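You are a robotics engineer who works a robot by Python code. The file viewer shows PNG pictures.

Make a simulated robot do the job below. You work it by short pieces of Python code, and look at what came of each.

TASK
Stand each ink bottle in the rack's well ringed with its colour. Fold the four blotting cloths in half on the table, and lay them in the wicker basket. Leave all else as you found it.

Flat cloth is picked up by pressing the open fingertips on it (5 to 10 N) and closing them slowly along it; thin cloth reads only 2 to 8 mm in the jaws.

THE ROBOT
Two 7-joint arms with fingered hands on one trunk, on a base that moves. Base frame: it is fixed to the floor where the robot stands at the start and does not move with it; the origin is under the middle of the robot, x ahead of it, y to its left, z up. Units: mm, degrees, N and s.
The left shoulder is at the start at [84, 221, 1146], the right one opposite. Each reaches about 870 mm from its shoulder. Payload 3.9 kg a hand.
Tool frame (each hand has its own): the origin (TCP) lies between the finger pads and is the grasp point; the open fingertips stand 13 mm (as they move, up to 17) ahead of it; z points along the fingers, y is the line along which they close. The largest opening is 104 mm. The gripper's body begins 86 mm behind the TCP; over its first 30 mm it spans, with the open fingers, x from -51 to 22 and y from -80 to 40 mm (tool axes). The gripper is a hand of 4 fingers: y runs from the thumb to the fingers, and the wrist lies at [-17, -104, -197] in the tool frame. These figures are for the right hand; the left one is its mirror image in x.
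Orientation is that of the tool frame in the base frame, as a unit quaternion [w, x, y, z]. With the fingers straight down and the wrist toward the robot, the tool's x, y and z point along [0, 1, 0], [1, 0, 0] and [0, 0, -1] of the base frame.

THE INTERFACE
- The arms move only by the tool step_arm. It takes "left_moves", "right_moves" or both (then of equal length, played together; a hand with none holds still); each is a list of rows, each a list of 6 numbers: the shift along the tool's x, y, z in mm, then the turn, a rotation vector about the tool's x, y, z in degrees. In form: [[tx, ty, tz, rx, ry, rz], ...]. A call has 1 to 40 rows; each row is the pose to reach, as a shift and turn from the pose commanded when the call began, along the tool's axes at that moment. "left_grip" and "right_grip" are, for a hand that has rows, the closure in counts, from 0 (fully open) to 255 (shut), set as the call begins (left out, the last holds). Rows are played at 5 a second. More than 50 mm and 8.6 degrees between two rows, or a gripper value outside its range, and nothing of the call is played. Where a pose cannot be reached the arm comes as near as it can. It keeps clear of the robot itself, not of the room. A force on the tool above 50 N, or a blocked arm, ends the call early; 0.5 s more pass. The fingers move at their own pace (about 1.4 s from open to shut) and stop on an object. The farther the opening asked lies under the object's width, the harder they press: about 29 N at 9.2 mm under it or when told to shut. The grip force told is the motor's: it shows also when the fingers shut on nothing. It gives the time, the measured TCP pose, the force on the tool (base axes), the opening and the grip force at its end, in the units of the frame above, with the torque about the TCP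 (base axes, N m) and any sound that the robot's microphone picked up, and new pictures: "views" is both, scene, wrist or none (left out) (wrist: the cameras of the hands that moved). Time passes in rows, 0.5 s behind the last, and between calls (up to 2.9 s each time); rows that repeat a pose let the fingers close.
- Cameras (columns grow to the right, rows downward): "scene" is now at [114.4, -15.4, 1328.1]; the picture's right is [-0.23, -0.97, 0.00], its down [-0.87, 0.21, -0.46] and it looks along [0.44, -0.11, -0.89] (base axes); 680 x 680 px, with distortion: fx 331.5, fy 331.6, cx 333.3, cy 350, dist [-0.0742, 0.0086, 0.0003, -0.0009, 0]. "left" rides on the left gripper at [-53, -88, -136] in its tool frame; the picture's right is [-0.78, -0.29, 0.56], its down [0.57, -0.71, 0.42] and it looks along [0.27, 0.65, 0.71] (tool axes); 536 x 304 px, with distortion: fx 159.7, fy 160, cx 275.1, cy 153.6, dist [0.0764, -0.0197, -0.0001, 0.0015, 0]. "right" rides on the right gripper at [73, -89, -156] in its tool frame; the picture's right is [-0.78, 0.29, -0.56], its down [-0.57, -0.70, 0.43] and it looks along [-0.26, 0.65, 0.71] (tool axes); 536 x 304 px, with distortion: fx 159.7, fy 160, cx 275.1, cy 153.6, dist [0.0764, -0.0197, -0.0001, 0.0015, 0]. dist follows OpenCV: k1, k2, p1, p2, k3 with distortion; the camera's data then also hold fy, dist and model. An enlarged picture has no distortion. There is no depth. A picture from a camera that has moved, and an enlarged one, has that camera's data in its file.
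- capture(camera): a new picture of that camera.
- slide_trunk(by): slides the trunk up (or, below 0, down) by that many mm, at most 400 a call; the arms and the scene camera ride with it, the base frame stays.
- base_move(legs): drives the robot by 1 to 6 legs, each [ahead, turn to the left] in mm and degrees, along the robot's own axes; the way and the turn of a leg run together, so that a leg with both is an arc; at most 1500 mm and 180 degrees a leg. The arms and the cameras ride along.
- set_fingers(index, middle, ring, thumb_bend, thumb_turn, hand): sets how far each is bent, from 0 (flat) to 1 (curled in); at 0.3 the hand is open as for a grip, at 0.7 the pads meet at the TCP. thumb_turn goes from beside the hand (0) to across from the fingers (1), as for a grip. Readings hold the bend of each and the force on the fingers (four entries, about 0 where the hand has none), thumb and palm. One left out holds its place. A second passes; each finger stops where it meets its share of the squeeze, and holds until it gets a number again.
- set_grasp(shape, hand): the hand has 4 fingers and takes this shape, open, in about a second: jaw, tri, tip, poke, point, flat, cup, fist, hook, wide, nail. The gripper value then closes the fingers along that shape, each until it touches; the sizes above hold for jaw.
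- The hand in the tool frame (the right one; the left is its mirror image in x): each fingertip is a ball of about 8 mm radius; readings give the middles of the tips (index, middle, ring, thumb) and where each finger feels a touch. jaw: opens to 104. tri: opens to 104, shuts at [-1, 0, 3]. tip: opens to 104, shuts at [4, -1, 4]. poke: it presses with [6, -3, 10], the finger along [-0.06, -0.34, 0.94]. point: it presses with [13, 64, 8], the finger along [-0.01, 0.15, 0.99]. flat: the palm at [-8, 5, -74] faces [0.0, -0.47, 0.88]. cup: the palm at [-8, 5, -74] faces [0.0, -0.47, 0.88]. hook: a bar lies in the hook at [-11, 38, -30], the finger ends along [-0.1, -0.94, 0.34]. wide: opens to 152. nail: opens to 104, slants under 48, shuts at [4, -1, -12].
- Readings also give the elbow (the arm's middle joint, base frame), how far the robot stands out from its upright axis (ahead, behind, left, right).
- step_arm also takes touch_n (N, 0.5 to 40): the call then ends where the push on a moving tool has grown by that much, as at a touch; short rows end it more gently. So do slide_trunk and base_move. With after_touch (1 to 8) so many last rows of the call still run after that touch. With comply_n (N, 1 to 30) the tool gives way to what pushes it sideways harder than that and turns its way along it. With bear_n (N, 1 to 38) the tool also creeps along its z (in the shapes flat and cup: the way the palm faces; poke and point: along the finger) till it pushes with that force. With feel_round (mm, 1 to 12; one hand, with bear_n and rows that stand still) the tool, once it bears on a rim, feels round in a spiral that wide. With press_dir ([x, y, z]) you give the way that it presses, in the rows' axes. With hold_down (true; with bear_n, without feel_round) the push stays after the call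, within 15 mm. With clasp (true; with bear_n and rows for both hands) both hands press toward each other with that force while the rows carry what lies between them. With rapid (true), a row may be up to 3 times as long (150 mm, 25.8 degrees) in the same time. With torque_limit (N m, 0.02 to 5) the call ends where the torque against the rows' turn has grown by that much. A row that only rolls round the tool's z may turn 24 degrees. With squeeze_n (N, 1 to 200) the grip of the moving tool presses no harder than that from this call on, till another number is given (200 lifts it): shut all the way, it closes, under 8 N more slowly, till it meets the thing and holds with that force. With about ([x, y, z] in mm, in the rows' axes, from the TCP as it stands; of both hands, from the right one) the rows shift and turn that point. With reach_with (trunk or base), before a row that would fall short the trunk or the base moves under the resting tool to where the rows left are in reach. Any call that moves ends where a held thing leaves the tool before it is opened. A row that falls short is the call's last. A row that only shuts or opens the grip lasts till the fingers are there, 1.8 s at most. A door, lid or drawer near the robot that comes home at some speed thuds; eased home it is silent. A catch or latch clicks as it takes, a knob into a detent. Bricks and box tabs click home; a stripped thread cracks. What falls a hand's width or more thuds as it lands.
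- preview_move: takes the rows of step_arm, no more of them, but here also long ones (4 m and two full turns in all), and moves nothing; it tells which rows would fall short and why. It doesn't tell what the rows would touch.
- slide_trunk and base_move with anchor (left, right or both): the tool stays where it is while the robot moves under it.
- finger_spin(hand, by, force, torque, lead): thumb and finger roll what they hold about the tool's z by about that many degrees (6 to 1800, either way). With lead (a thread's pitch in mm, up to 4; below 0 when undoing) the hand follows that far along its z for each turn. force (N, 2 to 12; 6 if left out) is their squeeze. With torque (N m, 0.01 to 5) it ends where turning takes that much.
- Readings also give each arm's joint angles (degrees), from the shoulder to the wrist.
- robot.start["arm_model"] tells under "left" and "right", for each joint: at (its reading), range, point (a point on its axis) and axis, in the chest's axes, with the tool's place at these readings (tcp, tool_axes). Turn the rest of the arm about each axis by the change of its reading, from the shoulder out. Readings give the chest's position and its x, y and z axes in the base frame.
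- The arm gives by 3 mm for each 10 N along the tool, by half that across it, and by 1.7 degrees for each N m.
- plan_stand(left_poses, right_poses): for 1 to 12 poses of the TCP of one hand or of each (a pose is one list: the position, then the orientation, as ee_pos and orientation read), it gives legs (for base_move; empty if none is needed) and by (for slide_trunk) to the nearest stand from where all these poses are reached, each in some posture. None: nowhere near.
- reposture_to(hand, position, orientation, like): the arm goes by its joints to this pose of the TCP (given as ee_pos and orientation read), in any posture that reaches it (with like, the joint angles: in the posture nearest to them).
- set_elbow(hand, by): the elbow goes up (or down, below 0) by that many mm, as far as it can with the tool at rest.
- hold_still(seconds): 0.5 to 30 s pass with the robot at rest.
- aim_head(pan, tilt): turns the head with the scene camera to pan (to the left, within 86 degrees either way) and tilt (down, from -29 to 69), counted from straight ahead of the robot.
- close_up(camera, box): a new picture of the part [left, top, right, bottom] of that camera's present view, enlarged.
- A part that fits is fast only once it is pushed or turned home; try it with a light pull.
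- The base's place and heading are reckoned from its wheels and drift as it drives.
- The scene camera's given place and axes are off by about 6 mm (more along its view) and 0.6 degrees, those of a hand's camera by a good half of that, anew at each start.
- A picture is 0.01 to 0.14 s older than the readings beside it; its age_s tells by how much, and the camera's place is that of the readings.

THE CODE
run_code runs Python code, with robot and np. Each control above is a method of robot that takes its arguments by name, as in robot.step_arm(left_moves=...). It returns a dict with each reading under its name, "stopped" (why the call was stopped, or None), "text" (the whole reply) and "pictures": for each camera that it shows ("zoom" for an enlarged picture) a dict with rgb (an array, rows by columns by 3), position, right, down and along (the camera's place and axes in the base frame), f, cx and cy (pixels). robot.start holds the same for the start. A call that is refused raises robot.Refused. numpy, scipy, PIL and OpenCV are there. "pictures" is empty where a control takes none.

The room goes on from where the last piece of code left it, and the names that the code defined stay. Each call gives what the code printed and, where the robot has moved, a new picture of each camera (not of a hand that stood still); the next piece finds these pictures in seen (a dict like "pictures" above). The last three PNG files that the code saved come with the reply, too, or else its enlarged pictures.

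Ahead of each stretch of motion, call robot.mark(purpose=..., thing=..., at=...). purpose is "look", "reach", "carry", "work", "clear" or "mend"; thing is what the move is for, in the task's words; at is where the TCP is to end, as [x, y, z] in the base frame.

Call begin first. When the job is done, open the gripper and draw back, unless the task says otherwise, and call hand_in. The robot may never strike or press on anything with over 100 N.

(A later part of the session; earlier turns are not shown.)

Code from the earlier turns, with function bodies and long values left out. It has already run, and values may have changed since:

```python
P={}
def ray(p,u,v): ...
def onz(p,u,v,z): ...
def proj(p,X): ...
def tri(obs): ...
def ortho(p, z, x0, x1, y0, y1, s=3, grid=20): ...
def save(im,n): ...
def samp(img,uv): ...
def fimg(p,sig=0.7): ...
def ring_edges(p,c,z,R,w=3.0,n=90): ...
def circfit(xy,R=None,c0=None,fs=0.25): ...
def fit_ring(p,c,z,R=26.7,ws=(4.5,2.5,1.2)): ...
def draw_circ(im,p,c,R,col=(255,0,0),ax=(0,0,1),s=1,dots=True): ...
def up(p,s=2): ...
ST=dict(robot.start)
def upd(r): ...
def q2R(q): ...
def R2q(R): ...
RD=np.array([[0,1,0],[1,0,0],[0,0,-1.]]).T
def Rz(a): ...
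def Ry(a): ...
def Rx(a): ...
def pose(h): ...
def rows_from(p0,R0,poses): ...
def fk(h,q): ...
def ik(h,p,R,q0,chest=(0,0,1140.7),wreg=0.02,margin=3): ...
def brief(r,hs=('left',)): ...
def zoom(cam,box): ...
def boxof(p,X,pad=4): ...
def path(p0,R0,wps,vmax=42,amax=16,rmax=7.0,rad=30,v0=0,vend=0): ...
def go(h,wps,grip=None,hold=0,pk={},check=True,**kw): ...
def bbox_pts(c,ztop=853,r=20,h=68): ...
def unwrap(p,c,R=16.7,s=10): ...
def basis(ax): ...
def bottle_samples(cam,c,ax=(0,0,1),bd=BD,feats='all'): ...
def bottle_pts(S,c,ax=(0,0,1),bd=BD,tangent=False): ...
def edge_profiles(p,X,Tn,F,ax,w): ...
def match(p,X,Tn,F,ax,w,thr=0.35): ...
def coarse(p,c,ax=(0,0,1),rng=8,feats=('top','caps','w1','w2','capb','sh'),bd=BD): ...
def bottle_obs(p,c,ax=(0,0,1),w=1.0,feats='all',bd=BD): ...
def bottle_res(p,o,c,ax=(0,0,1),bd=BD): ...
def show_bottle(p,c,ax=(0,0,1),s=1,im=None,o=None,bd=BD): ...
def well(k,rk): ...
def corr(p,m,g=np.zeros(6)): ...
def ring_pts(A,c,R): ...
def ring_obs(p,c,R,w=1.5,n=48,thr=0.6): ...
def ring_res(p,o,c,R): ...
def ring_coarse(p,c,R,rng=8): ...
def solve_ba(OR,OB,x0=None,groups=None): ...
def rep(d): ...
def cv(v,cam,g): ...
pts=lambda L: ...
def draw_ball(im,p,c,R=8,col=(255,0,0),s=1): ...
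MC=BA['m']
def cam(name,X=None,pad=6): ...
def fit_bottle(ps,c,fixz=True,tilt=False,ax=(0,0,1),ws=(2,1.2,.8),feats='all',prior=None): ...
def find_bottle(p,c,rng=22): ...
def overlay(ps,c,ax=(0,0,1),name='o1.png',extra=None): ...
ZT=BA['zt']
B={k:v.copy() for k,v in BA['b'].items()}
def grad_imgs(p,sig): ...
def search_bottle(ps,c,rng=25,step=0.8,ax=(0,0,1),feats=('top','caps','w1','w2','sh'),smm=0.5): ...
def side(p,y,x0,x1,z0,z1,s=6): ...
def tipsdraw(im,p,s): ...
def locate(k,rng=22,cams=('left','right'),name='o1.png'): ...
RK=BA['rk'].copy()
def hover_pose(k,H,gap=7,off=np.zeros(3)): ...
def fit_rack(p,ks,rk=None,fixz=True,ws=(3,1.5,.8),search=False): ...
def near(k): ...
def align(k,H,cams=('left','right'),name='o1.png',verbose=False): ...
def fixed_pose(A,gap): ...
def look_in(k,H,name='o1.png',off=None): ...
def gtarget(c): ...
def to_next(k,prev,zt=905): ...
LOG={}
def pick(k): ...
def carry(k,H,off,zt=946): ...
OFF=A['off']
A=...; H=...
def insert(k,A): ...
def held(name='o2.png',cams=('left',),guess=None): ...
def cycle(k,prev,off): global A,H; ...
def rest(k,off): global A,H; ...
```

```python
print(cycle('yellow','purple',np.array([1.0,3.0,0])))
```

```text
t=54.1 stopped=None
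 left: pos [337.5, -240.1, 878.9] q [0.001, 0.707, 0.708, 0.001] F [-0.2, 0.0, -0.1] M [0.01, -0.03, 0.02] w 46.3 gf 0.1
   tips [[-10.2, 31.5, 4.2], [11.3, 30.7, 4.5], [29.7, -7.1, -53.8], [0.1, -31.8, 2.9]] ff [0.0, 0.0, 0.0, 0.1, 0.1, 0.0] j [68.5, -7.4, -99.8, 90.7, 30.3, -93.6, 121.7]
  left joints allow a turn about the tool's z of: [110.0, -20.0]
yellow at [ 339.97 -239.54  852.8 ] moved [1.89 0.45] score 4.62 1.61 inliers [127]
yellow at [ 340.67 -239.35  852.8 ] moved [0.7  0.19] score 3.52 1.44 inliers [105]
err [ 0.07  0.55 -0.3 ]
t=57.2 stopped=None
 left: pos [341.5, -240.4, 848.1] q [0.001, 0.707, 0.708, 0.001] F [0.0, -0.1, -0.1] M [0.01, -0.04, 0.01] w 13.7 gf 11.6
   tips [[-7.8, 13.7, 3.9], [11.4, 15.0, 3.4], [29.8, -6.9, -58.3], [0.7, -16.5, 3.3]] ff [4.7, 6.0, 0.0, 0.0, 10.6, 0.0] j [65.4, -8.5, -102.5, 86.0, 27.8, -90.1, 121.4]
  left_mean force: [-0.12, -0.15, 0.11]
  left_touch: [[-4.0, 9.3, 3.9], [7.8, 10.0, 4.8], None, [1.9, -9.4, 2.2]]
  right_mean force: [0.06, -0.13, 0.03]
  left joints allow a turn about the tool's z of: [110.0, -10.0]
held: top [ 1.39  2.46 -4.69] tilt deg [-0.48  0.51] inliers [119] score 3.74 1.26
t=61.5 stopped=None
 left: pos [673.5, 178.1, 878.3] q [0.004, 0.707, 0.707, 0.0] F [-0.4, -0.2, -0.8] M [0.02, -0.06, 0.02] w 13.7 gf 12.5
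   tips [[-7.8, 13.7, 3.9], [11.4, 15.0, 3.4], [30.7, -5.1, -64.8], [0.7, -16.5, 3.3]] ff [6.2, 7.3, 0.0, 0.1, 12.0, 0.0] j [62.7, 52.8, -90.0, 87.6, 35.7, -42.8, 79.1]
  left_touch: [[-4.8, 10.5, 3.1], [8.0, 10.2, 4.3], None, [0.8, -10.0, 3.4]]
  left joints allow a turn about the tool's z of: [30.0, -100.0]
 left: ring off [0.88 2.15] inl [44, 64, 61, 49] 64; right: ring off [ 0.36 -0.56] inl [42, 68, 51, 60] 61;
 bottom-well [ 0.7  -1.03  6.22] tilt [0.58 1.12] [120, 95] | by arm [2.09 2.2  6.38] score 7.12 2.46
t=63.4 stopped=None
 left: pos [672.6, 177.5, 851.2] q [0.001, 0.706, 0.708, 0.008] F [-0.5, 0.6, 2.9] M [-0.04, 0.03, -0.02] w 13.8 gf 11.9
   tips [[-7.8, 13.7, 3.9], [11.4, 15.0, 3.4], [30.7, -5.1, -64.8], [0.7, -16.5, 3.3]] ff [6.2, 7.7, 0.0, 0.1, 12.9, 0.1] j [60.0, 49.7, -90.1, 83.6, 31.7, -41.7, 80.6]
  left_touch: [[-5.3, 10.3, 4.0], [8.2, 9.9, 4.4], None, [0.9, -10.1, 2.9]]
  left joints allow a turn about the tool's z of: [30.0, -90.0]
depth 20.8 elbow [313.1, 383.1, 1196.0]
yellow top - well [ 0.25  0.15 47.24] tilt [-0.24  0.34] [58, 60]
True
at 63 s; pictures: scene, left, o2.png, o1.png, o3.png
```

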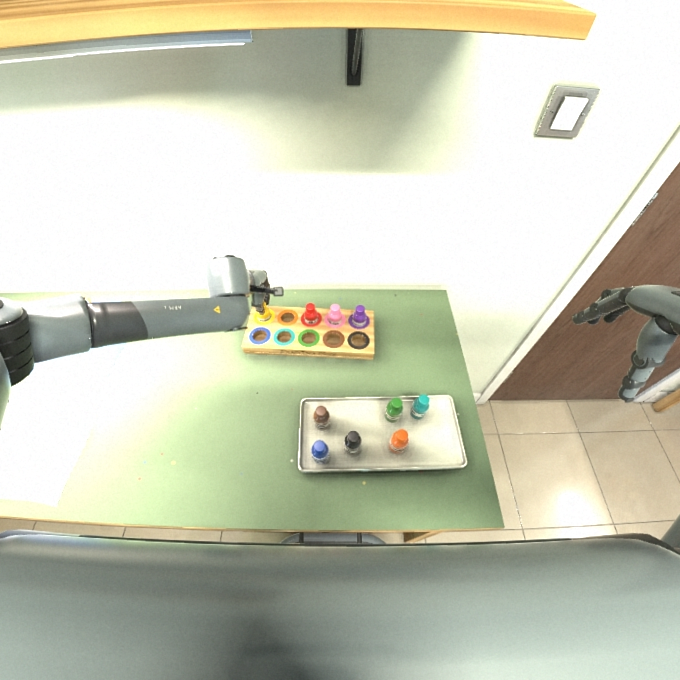

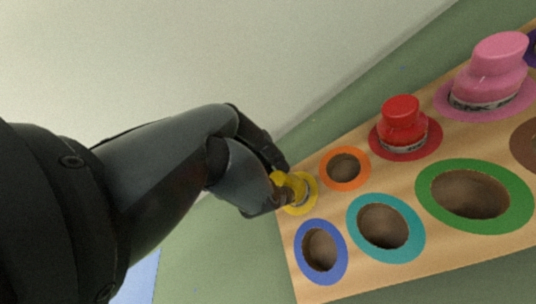

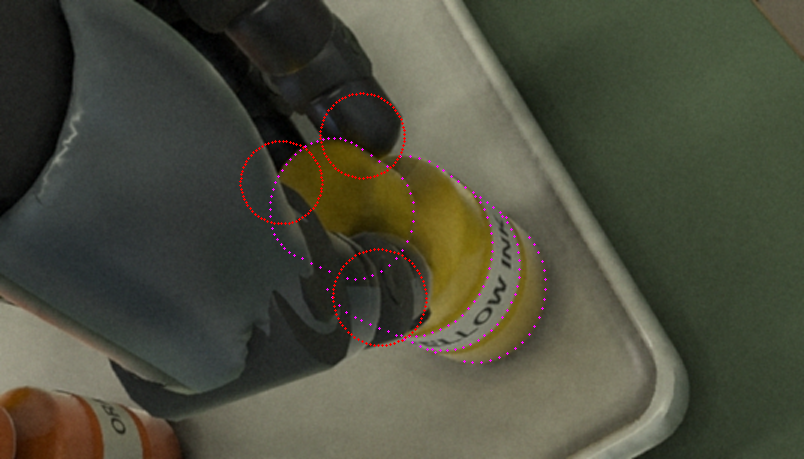

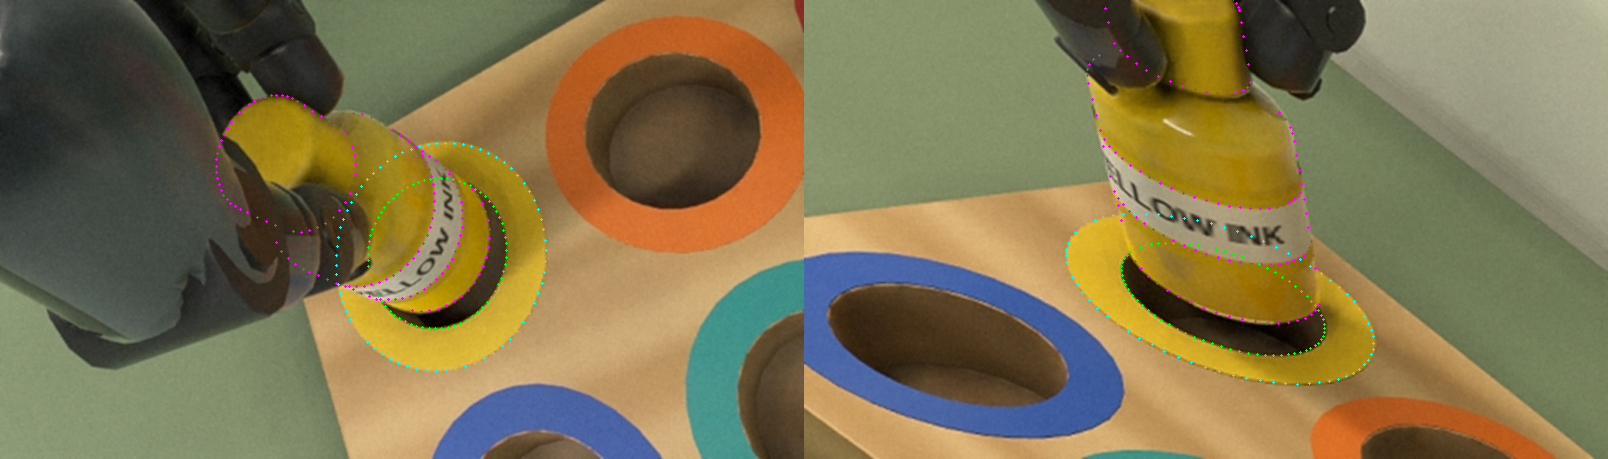

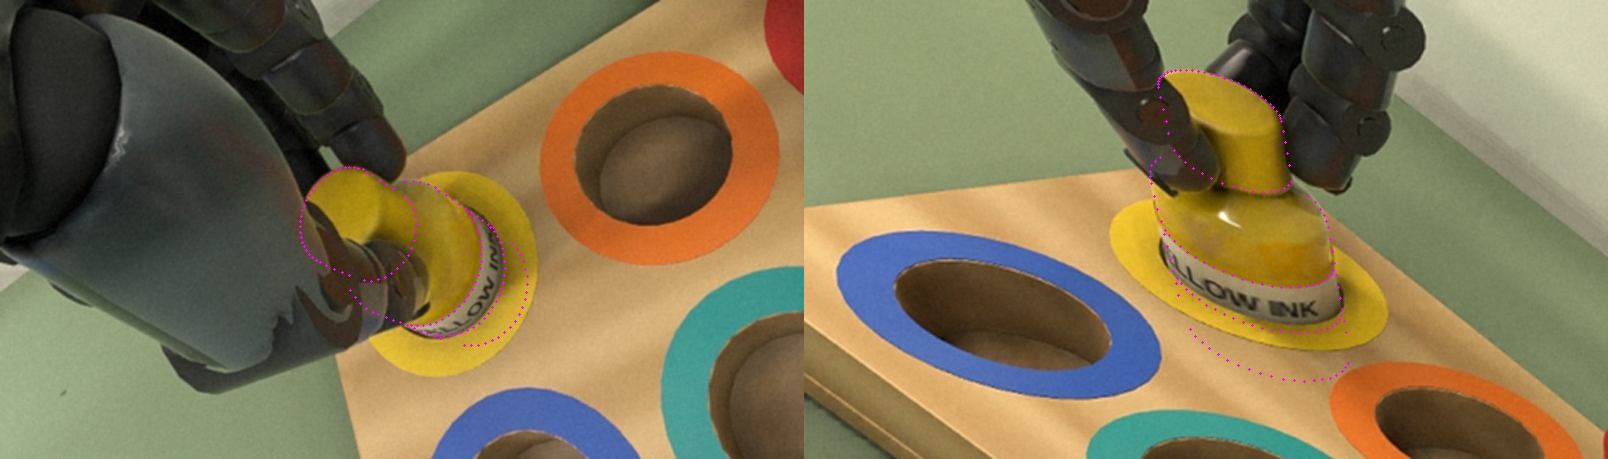

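```python
print(cycle('orange','yellow',np.array([0.9,2.6,0])))
```

```text
t=68.4 stopped=None
 left: pos [342.9, -132.6, 876.7] q [0.0, 0.706, 0.708, 0.002] F [0.0, 0.2, -0.1] M [-0.04, -0.01, 0.0] w 45.8 gf 0.0
   tips [[-9.3, 31.3, 4.4], [10.6, 30.5, 4.8], [30.4, -6.3, -53.9], [0.5, -32.2, 2.7]] ff [0.1, 0.0, 0.0, 0.1, 0.1, 0.0] j [58.1, 13.0, -99.8, 111.8, 17.3, -98.2, 118.0]
  left joints allow a turn about the tool's z of: [160.0, -50.0]
orange at [ 344.65 -132.93  852.8 ] moved [1.12 0.44] score 4.8 1.37 inliers [133]
orange at [ 344.66 -132.84  852.8 ] moved [0.01 0.09] score 3.3 1.45 inliers [116]
err [ 0.06  0.06 -0.3 ]
t=71.3 stopped=None
 left: pos [345.6, -133.6, 848.2] q [0.0, 0.71, 0.705, 0.002] F [0.2, 0.2, -0.1] M [0.0, 0.0, 0.0] w 13.9 gf 8.4
   tips [[-7.9, 15.1, 4.1], [11.3, 14.8, 4.3], [29.6, -6.5, -57.9], [-0.2, -16.3, 2.2]] ff [3.5, 5.5, 0.0, 0.0, 9.0, 0.0] j [57.4, 12.2, -102.6, 107.8, 15.9, -94.2, 119.0]
  left_mean force: [0.15, 0.2, -0.03]
  left_touch: [[-4.2, 10.7, 4.5], [8.3, 9.3, 3.4], None, [-0.1, -10.6, 2.6]]
  right_mean force: [-0.02, -0.02, -0.09]
  left joints allow a turn about the tool's z of: [170.0, -60.0]
held: top [ 1.27  2.75 -4.59] tilt deg [0.06 1.4 ] inliers [129] score 3.8 1.16
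t=74.9 stopped=None
 left: pos [668.6, 118.7, 878.5] q [0.009, 0.708, 0.706, 0.009] F [-0.1, 0.0, -0.8] M [0.0, -0.02, 0.0] w 13.1 gf 12.2
   tips [[-7.8, 14.5, 4.1], [11.3, 14.8, 4.3], [29.4, -4.9, -64.4], [-0.2, -16.3, 2.2]] ff [5.8, 7.7, 0.0, 0.0, 12.4, 0.0] j [60.2, 45.7, -85.2, 87.1, 30.8, -50.0, 81.0]
  left_touch: [[-4.1, 9.8, 3.9], [8.7, 9.7, 3.9], None, [1.0, -10.4, 3.2]]
  left joints allow a turn about the tool's z of: [40.0, -90.0]
 left: ring off [0.51 2.18] inl [55, 72, 72, 72, 42, 52] 63; right: ring off [-0.38 -0.93] inl [55, 66, 71, 69, 51, 50] 59;
 bottom-well [ 0.13 -0.46  8.12] tilt [-0.69  1.29] [116, 122] | by arm [1.36 3.27 6.54] score 7.57 2.94
t=77.2 stopped=stopped in row 8 (left hand): the force on the tool changed by as much as was asked; the commanded pose now lies on the row's line, as far along as the tool got
 left: pos [669.0, 117.1, 851.6] q [-0.003, 0.708, 0.707, 0.009] F [-0.1, -0.1, 0.3] M [0.0, 0.0, 0.0] w 13.4 gf 12.4
   tips [[-7.8, 14.5, 4.1], [11.1, 15.0, 3.3], [29.4, -4.9, -64.4], [-0.2, -16.3, 2.2]] ff [6.0, 8.1, 0.2, 0.0, 12.8, 0.0] j [58.7, 42.2, -85.9, 82.2, 29.9, -48.9, 80.4]
  left_touch: [[-3.4, 9.7, 3.8], [8.7, 9.5, 4.1], None, [1.1, -10.0, 3.5]]
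  left joints allow a turn about the tool's z of: [40.0, -80.0]
  stopped in row 8 (left hand): the force on the tool changed by as much as was asked; the commanded pose now lies on the row's line, as far along as the tool got
depth 18.8 elbow [323.0, 353.0, 1174.0]
orange top - well [-0.35 -0.45 48.63] tilt [-0.5  -0.43] [57, 56]
True
at 77 s; pictures: scene, left, o2.png, o1.png, o3.png
```

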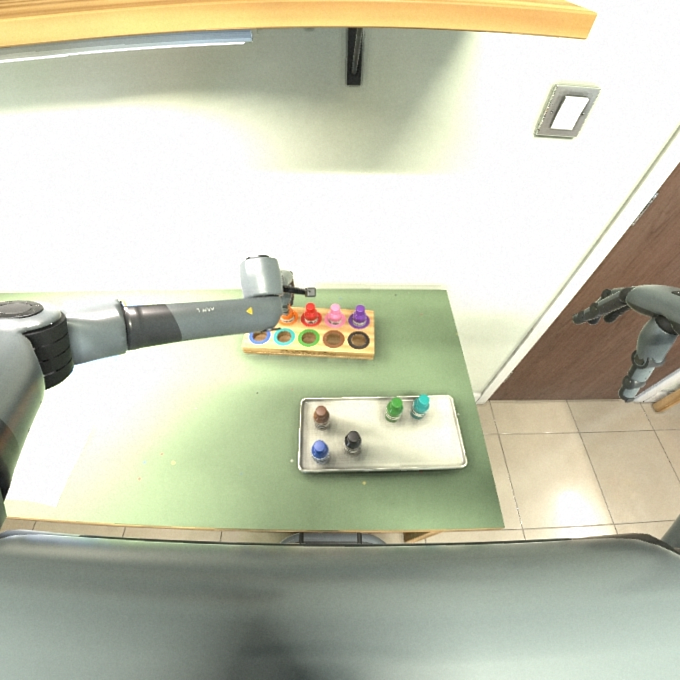

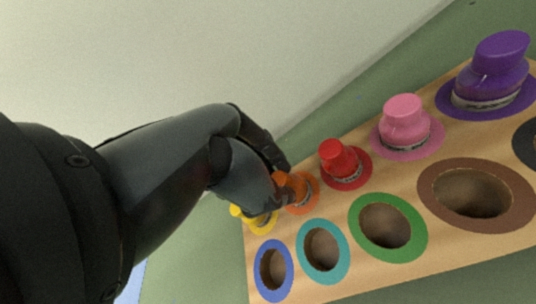

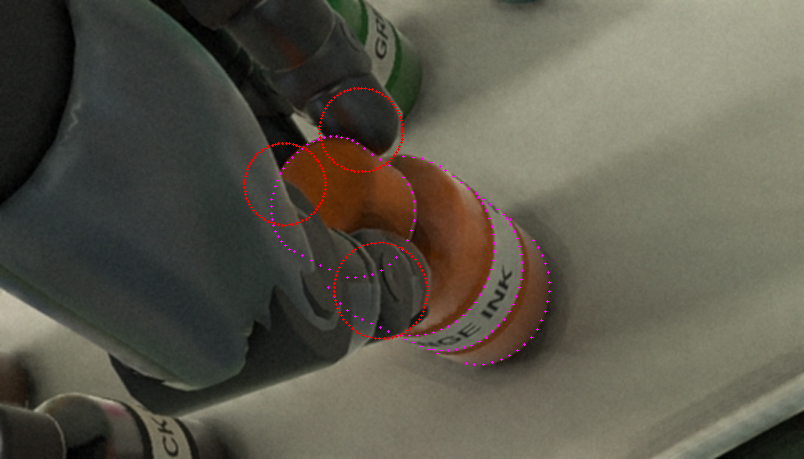

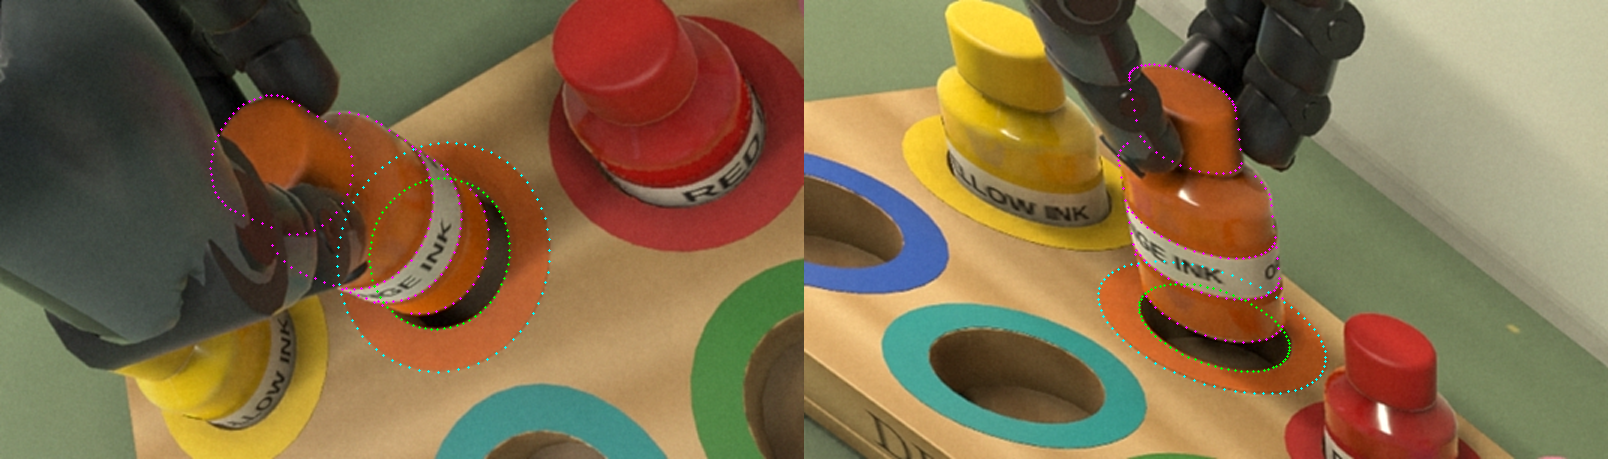

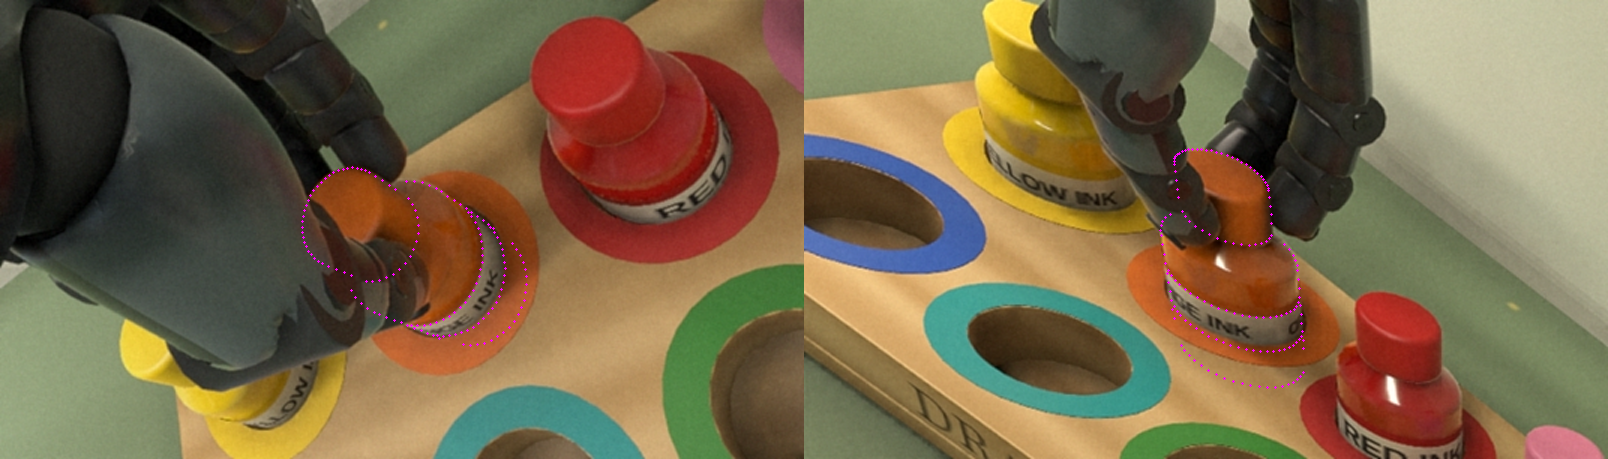

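```python
def to_next(k,prev,zt=905):
    p0,R0=pose('left'); tg=gtarget(B[k])
    robot.mark(purpose='clear', thing=prev+' ink bottle', at=(p0+[0,0,35]).round(0).tolist())
    upd(robot.step_arm(left_moves=[[0]*6],left_grip=150))
    robot.mark(purpose='reach', thing=k+' ink bottle', at=tg.round(0).tolist())
    return brief(go('left',[(np.r_[p0[:2],zt+8],R0,36),(np.r_[tg[:2],zt+5],RD,25),(tg+[0,0,32],RD)]))
p0,R0=pose('left'); tg=gtarget(B['blue']); w=well('blue',RK)
T=[np.r_[p0[:2],910],(500,70,910),np.r_[tg[:2],905],tg,np.r_[tg[:2],925],np.r_[tg[:2],946],np.r_[w[:2],946],np.r_[w[:2],851]]
t=robot.preview_move(left_moves=rows_from(p0,R0,[(x,RD) for x in T]))['text']; print(t)
if 'fall short' not in t: print(cycle('blue','orange',np.array([0.6,2.3,0])))
```

```text
every row is in reach
left fingertips at the last pose, as now bent (base frame): [[626.0, 174.0, 847.0], [626.0, 193.0, 847.0], [607.0, 211.0, 915.0], [596.0, 182.0, 848.0]]
t=81.7 stopped=None
 left: pos [322.2, 23.3, 878.6] q [-0.002, 0.707, 0.707, 0.003] F [0.2, 0.1, 0.0] M [0.0, 0.03, -0.01] w 41.1 gf 0.1
   tips [[-8.5, 28.1, 4.7], [10.6, 28.9, 3.9], [29.9, -7.3, -53.4], [-0.1, -30.0, 2.4]] ff [0.0, 0.0, 0.0, 0.1, 0.1, 0.0] j [44.0, 44.0, -102.2, 135.3, -2.5, -94.9, 110.8]
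  left joints allow a turn about the tool's z of: [220.0, -50.0]
blue at [322.29  25.25 852.8 ] moved [-0.11  0.54] score 3.71 1.79 inliers [131]
blue at [322.35  25.19 852.8 ] moved [ 0.06 -0.05] score 3.31 1.48 inliers [115]
err [-0.45 -0.21 -0.1 ]
t=84.4 stopped=None
 left: pos [323.4, 24.7, 848.2] q [0.002, 0.707, 0.707, -0.001] F [0.1, 0.1, 0.0] M [0.01, 0.01, 0.0] w 16.0 gf 8.1
   tips [[-7.6, 17.0, 3.4], [11.1, 14.9, 4.2], [30.0, -6.6, -57.5], [-0.3, -15.9, 2.7]] ff [3.5, 4.5, 0.0, 0.0, 7.8, 0.0] j [42.0, 43.7, -103.7, 130.5, -5.4, -90.4, 111.9]
  left_mean force: [0.14, 0.04, 0.08]
  left_touch: [[-4.6, 10.8, 3.8], [6.6, 9.9, 4.6], None, [-0.5, -10.7, 3.1]]
  right_mean force: [0.02, -0.09, -0.13]
  left joints allow a turn about the tool's z of: [250.0, -50.0]
held: top [ 0.31  2.88 -4.59] tilt deg [-0.33  1.22] inliers [118] score 3.14 1.34
t=87.8 stopped=None
 left: pos [611.1, 183.5, 878.9] q [0.009, 0.707, 0.707, 0.007] F [-0.2, 0.0, -0.6] M [0.0, -0.02, 0.01] w 13.7 gf 11.7
   tips [[-7.5, 15.2, 3.8], [11.2, 13.5, 4.1], [30.3, -4.9, -63.8], [-0.3, -15.9, 2.7]] ff [5.6, 6.1, 0.0, 0.0, 10.6, 0.0] j [43.0, 57.6, -70.6, 102.2, 23.8, -53.0, 75.0]
  left_touch: [[-5.2, 11.3, 4.2], [7.8, 10.6, 4.4], None, [1.3, -9.3, 3.1]]
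  left joints allow a turn about the tool's z of: [40.0, -150.0]
 left: ring off [-0.21  1.42] inl [55, 72, 59, 32] 60; right: ring off [-0.01 -0.46] inl [40, 71, 55, 48] 30;
 bottom-well [ 0.26 -0.02  7.12] tilt [0.18 1.02] [119, 90] | by arm [1.23 2.85 6.94] score 6.3 2.29
t=90.2 stopped=stopped in row 8 (left hand): the force on the tool changed by as much as was asked; the commanded pose now lies on the row's line, as far along as the tool got
 left: pos [610.3, 182.3, 852.0] q [0.004, 0.707, 0.707, 0.012] F [0.2, -0.2, 0.8] M [0.03, 0.01, 0.01] w 13.7 gf 12.0
   tips [[-7.5, 15.2, 3.8], [11.2, 13.5, 4.1], [30.3, -4.9, -63.8], [-0.3, -15.9, 2.7]] ff [5.7, 6.5, 0.0, 0.1, 11.0, 0.0] j [41.3, 54.6, -71.5, 98.3, 20.4, -51.7, 75.7]
  left_touch: [[-4.8, 9.9, 4.0], [8.2, 9.8, 4.3], None, [1.2, -10.4, 2.9]]
  left joints allow a turn about the tool's z of: [40.0, -130.0]
  stopped in row 8 (left hand): the force on the tool changed by as much as was asked; the commanded pose now lies on the row's line, as far along as the tool got
depth 19.8 elbow [254.1, 420.9, 1150.1]
blue top - well [-0.35 -0.39 47.86] tilt [-0.78 -0.51] [62, 65]
True
at 90 s; pictures: scene, left, o2.png, o1.png, o3.png
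```

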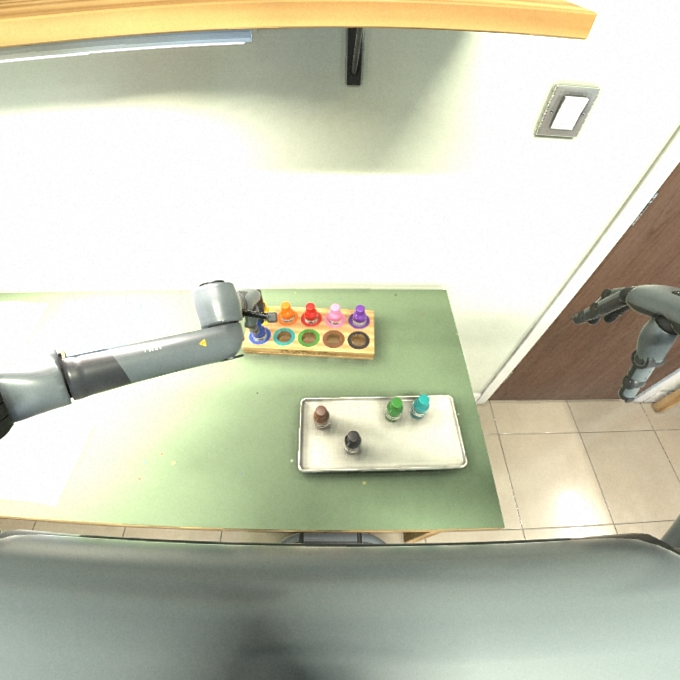

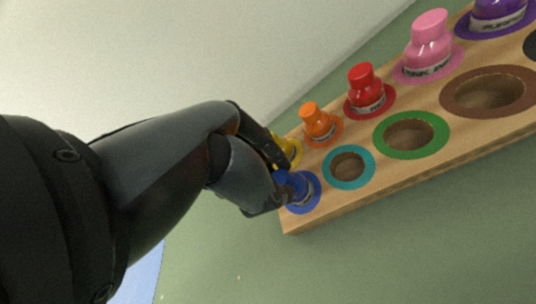

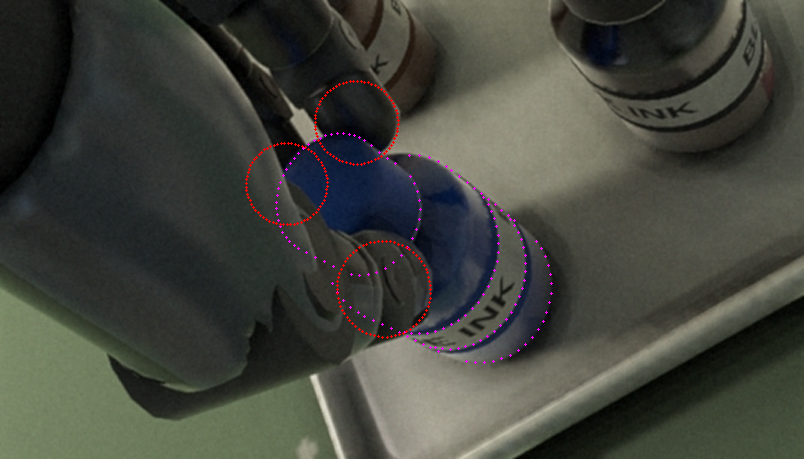

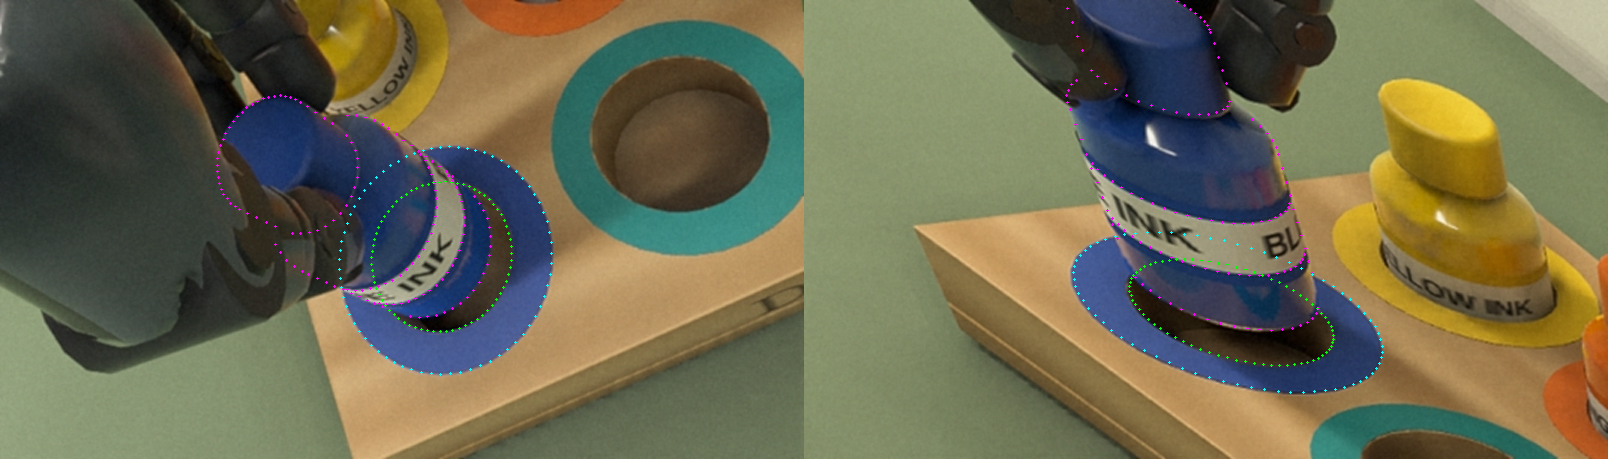

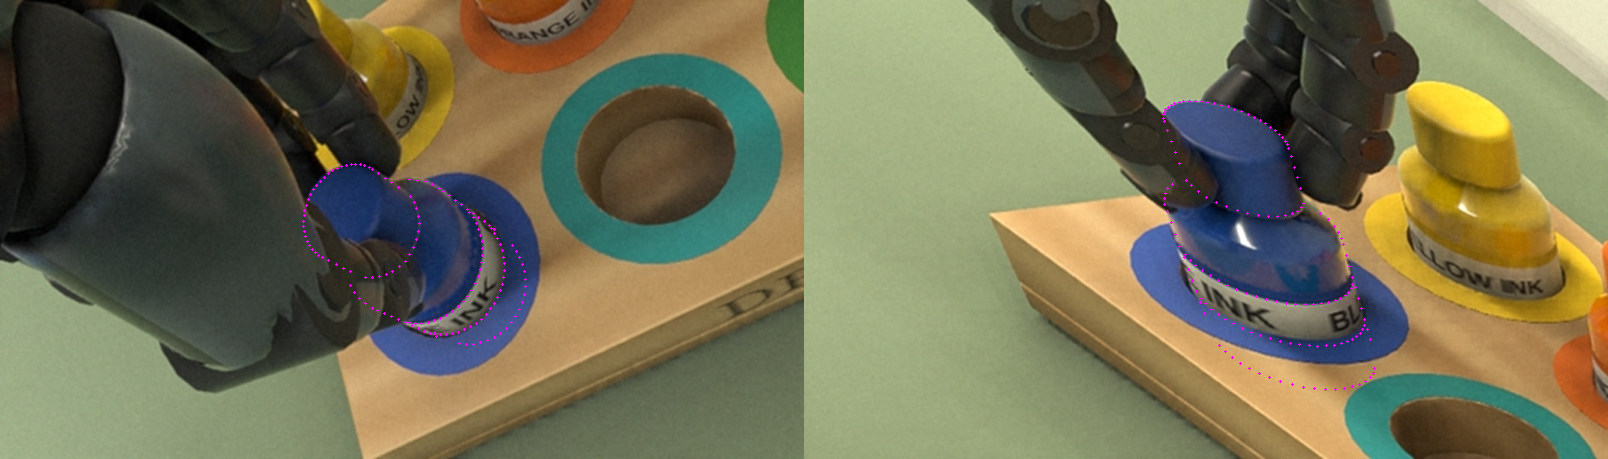

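```python
print(cycle('teal','blue',np.array([0.3,2.0,0])))
```

```text
t=95.2 stopped=None
 left: pos [418.7, -187.6, 879.1] q [0.0, 0.707, 0.708, 0.001] F [0.0, -0.3, -0.1] M [0.03, -0.01, 0.02] w 42.1 gf 0.0
   tips [[-8.8, 29.8, 4.5], [11.0, 28.4, 4.0], [29.0, -7.2, -54.0], [0.8, -29.9, 3.1]] ff [0.1, 0.0, 0.0, 0.0, 0.1, 0.0] j [50.7, 3.2, -86.3, 91.3, 12.0, -92.2, 100.3]
  left joints allow a turn about the tool's z of: [90.0, -30.0]
teal at [ 419.09 -185.9   852.8 ] moved [1.27 0.16] score 3.44 1.72 inliers [132]
teal at [ 419.27 -185.71  852.8 ] moved [0.18 0.19] score 3.15 1.38 inliers [115]
err [-0.03  0.09 -0.1 ]
t=98.3 stopped=None
 left: pos [420.1, -185.8, 847.6] q [0.001, 0.707, 0.708, 0.001] F [0.1, 0.0, 0.0] M [0.0, 0.02, 0.01] w 14.4 gf 12.1
   tips [[-7.6, 14.2, 4.2], [10.7, 12.5, 3.7], [30.0, -7.3, -61.2], [0.1, -18.1, 3.0]] ff [5.7, 5.7, 0.0, 0.1, 11.3, 0.0] j [48.9, 2.7, -88.6, 87.2, 10.2, -88.1, 101.4]
  left_mean force: [0.18, -0.12, -0.01]
  left_touch: [[-5.3, 8.7, 4.5], [7.9, 9.7, 3.8], None, [1.8, -11.8, 2.5]]
  right_mean force: [0.02, -0.22, -0.12]
  left joints allow a turn about the tool's z of: [90.0, -30.0]
held: top [ 0.17  1.45 -5.19] tilt deg [-1.08  1.19] inliers [115] score 3.25 1.22
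t=101.8 stopped=None
 left: pos [608.3, 122.3, 878.4] q [0.012, 0.707, 0.707, 0.0] F [0.2, -0.2, -0.8] M [0.01, 0.02, 0.02] w 13.9 gf 12.7
   tips [[-7.6, 14.2, 4.2], [10.7, 12.5, 3.7], [30.5, -5.2, -64.1], [-0.4, -17.0, 3.3]] ff [6.1, 6.1, 0.0, 0.0, 11.0, 0.0] j [41.2, 47.7, -66.5, 100.5, 20.6, -60.3, 74.0]
  left_touch: [[-4.7, 9.4, 3.7], [7.7, 9.5, 4.4], None, [0.3, -11.7, 2.7]]
  left joints allow a turn about the tool's z of: [50.0, -130.0]
 left: ring off [-0.15  0.88] inl [61, 72, 46, 51, 37, 5] 60; right: ring off [-0.59 -0.82] inl [59, 63, 49, 49, 44, 18] 56;
 bottom-well [0.23 0.32 6.99] tilt [-0.09  0.73] [125, 115] | by arm [0.34 2.39 7.  ] score 7.69 2.7
t=104.4 stopped=stopped in row 8 (left hand): the force on the tool changed by as much as was asked; the commanded pose now lies on the row's line, as far along as the tool got
 left: pos [608.6, 121.5, 851.1] q [0.01, 0.707, 0.707, 0.004] F [0.1, 0.0, 0.8] M [0.01, -0.01, 0.0] w 14.0 gf 11.7
   tips [[-7.6, 14.2, 4.2], [10.7, 12.5, 3.7], [30.1, -4.1, -64.2], [-0.4, -17.0, 3.3]] ff [7.4, 6.2, 0.0, 0.0, 12.1, 0.0] j [40.4, 45.3, -68.8, 96.0, 17.8, -57.6, 75.4]
  left_touch: [[-4.7, 9.5, 4.0], [7.6, 8.7, 4.3], None, [0.5, -10.6, 3.5]]
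  left joints allow a turn about the tool's z of: [50.0, -120.0]
  stopped in row 8 (left hand): the force on the tool changed by as much as was asked; the commanded pose now lies on the row's line, as far along as the tool got
depth 20.3 elbow [265.1, 387.0, 1122.0]
teal top - well [ 0.66 -0.22 47.98] tilt [-0.41 -1.09] [69, 62]
True
at 104 s; pictures: scene, left, o2.png, o1.png, o3.png
```

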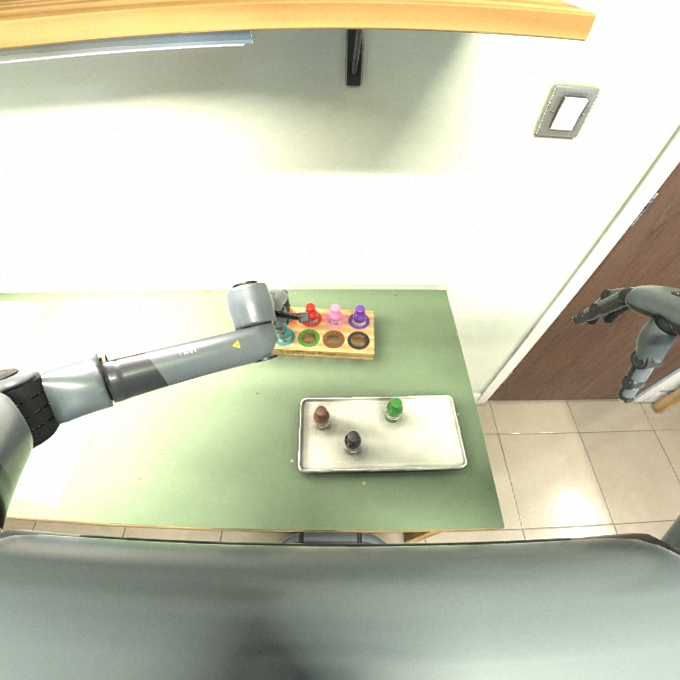

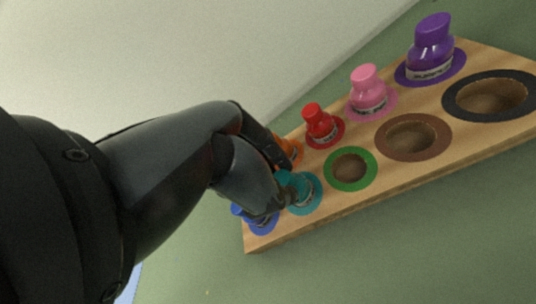

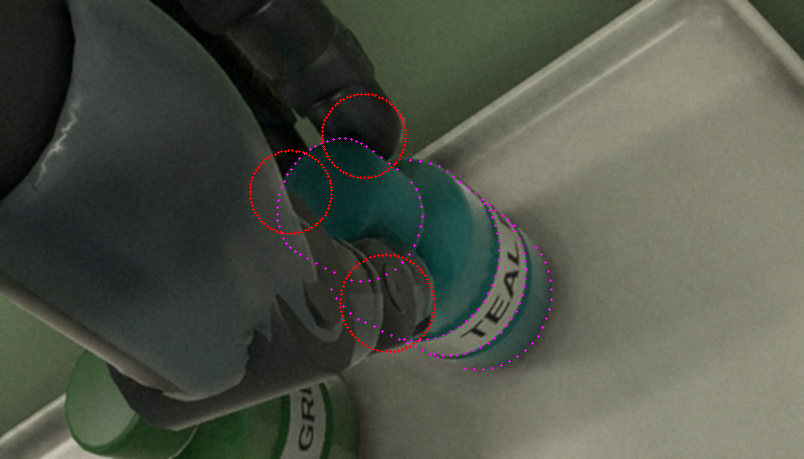

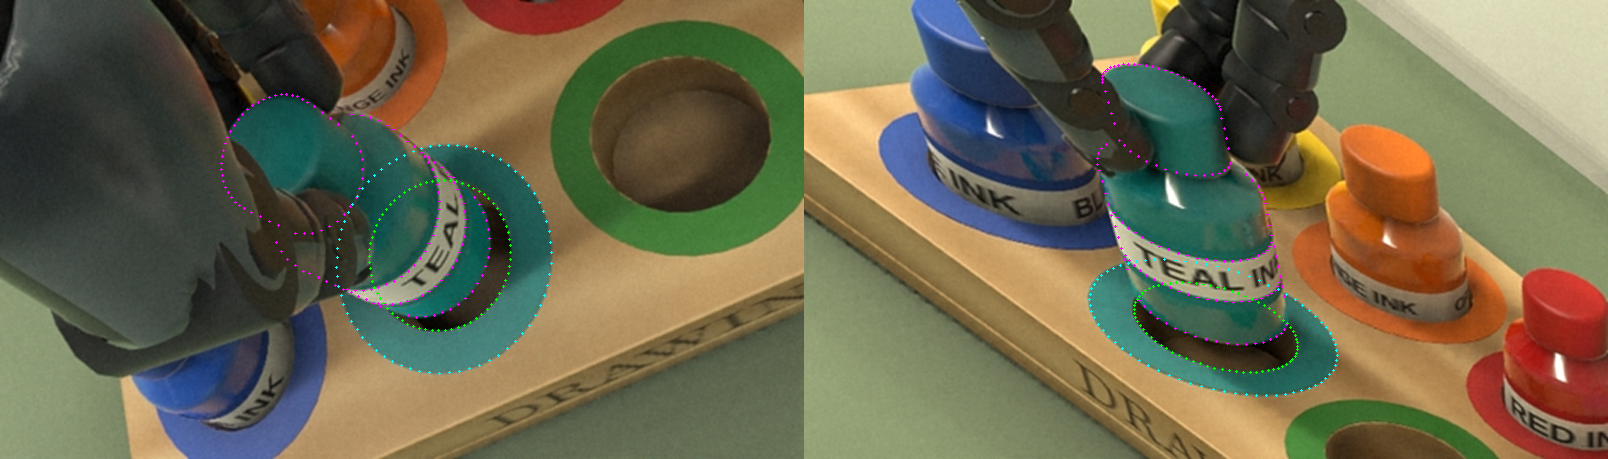

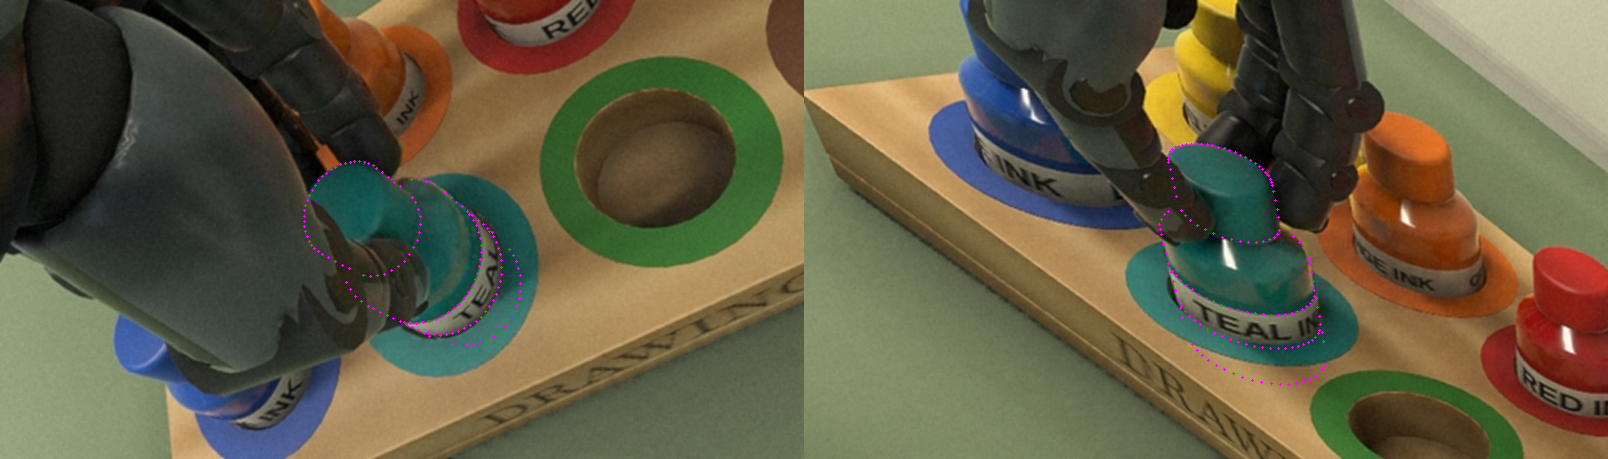

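```python
print(cycle('green','teal',np.array([0.3,1.7,0])))
```

```text
t=108.7 stopped=None
 left: pos [410.8, -131.2, 879.4] q [0.001, 0.707, 0.708, 0.001] F [-0.1, -0.1, -0.2] M [0.01, -0.03, 0.0] w 42.1 gf 0.1
   tips [[-9.0, 29.5, 3.3], [10.4, 28.9, 3.9], [30.1, -7.3, -54.7], [0.0, -30.0, 2.9]] ff [0.0, 0.1, 0.1, 0.0, 0.0, 0.0] j [43.2, 12.8, -84.2, 102.8, 5.7, -94.1, 96.5]
  left joints allow a turn about the tool's z of: [90.0, -40.0]
green at [ 411.83 -129.21  852.8 ] moved [0.94 0.3 ] score 3.63 1.38 inliers [130]
green at [ 411.72 -129.28  852.8 ] moved [-0.11 -0.07] score 3.11 1.35 inliers [125]
err [-0.08 -0.28  0.1 ]
t=111.4 stopped=None
 left: pos [412.5, -129.6, 848.1] q [0.0, 0.707, 0.708, 0.0] F [-0.1, -0.2, 0.1] M [0.01, 0.01, 0.0] w 13.1 gf 8.4
   tips [[-8.1, 12.1, 4.9], [11.2, 12.0, 3.8], [31.0, -7.1, -57.0], [-0.3, -18.9, 3.3]] ff [5.5, 3.0, 0.0, 0.0, 8.7, 0.1] j [42.4, 12.7, -86.8, 98.7, 4.5, -89.7, 98.5]
  left_mean force: [-0.03, -0.04, 0.08]
  left_touch: [[-6.0, 8.6, 5.3], [7.6, 7.8, 4.3], None, [0.3, -13.2, 3.2]]
  right_mean force: [0.0, -0.1, -0.11]
  left joints allow a turn about the tool's z of: [90.0, -40.0]
held: top [ 1.07 -0.42 -4.7 ] tilt deg [-0.37  1.21] inliers [121] score 3.17 1.13
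t=114.4 stopped=None
 left: pos [607.9, 60.1, 878.9] q [0.007, 0.707, 0.707, 0.004] F [-0.1, -0.1, -0.7] M [0.03, -0.03, 0.01] w 11.6 gf 11.4
   tips [[-8.1, 12.1, 4.9], [11.2, 12.0, 3.8], [29.7, -4.7, -63.5], [-0.2, -18.4, 3.3]] ff [7.0, 5.3, 0.0, 0.1, 11.7, 0.0] j [42.9, 37.1, -66.8, 95.6, 17.4, -66.5, 74.7]
  left_touch: [[-5.2, 8.2, 5.1], [8.6, 8.2, 3.3], None, [-0.3, -12.9, 3.2]]
  left joints allow a turn about the tool's z of: [130.0, -110.0]
 left: ring off [0.36 0.78] inl [56, 72, 45, 54, 37, 8] 61; right: ring off [-0.61 -0.37] inl [60, 66, 53, 45, 44, 17] 61;
 bottom-well [1.   2.45 7.51] tilt [ 0.07 -2.01] [116, 119] | by arm [1.64 1.93 6.97] score 7.45 2.47
t=116.8 stopped=stopped in row 8 (left hand): the force on the tool changed by as much as was asked; the commanded pose now lies on the row's line, as far along as the tool got
 left: pos [606.7, 59.4, 852.2] q [0.018, 0.707, 0.707, -0.006] F [0.0, 0.1, 0.7] M [-0.03, -0.04, -0.01] w 11.6 gf 12.3
   tips [[-8.1, 12.1, 4.9], [11.2, 12.0, 3.8], [29.7, -4.7, -63.5], [-0.2, -18.4, 3.3]] ff [7.4, 5.8, 0.0, 0.1, 12.1, 0.1] j [40.6, 35.9, -67.2, 92.3, 15.2, -61.9, 75.7]
  left_touch: [[-5.3, 7.9, 5.2], [8.0, 8.1, 3.2], None, [0.2, -13.3, 2.9]]
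  left joints allow a turn about the tool's z of: [50.0, -110.0]
  stopped in row 8 (left hand): the force on the tool changed by as much as was asked; the commanded pose now lies on the row's line, as far along as the tool got
depth 19.2 elbow [276.1, 346.1, 1099.0]
green top - well [ 1.1  -0.23 47.6 ] tilt [-0.22 -0.62] [59, 69]
True
at 117 s; pictures: scene, left, o2.png, o1.png, o3.png
```

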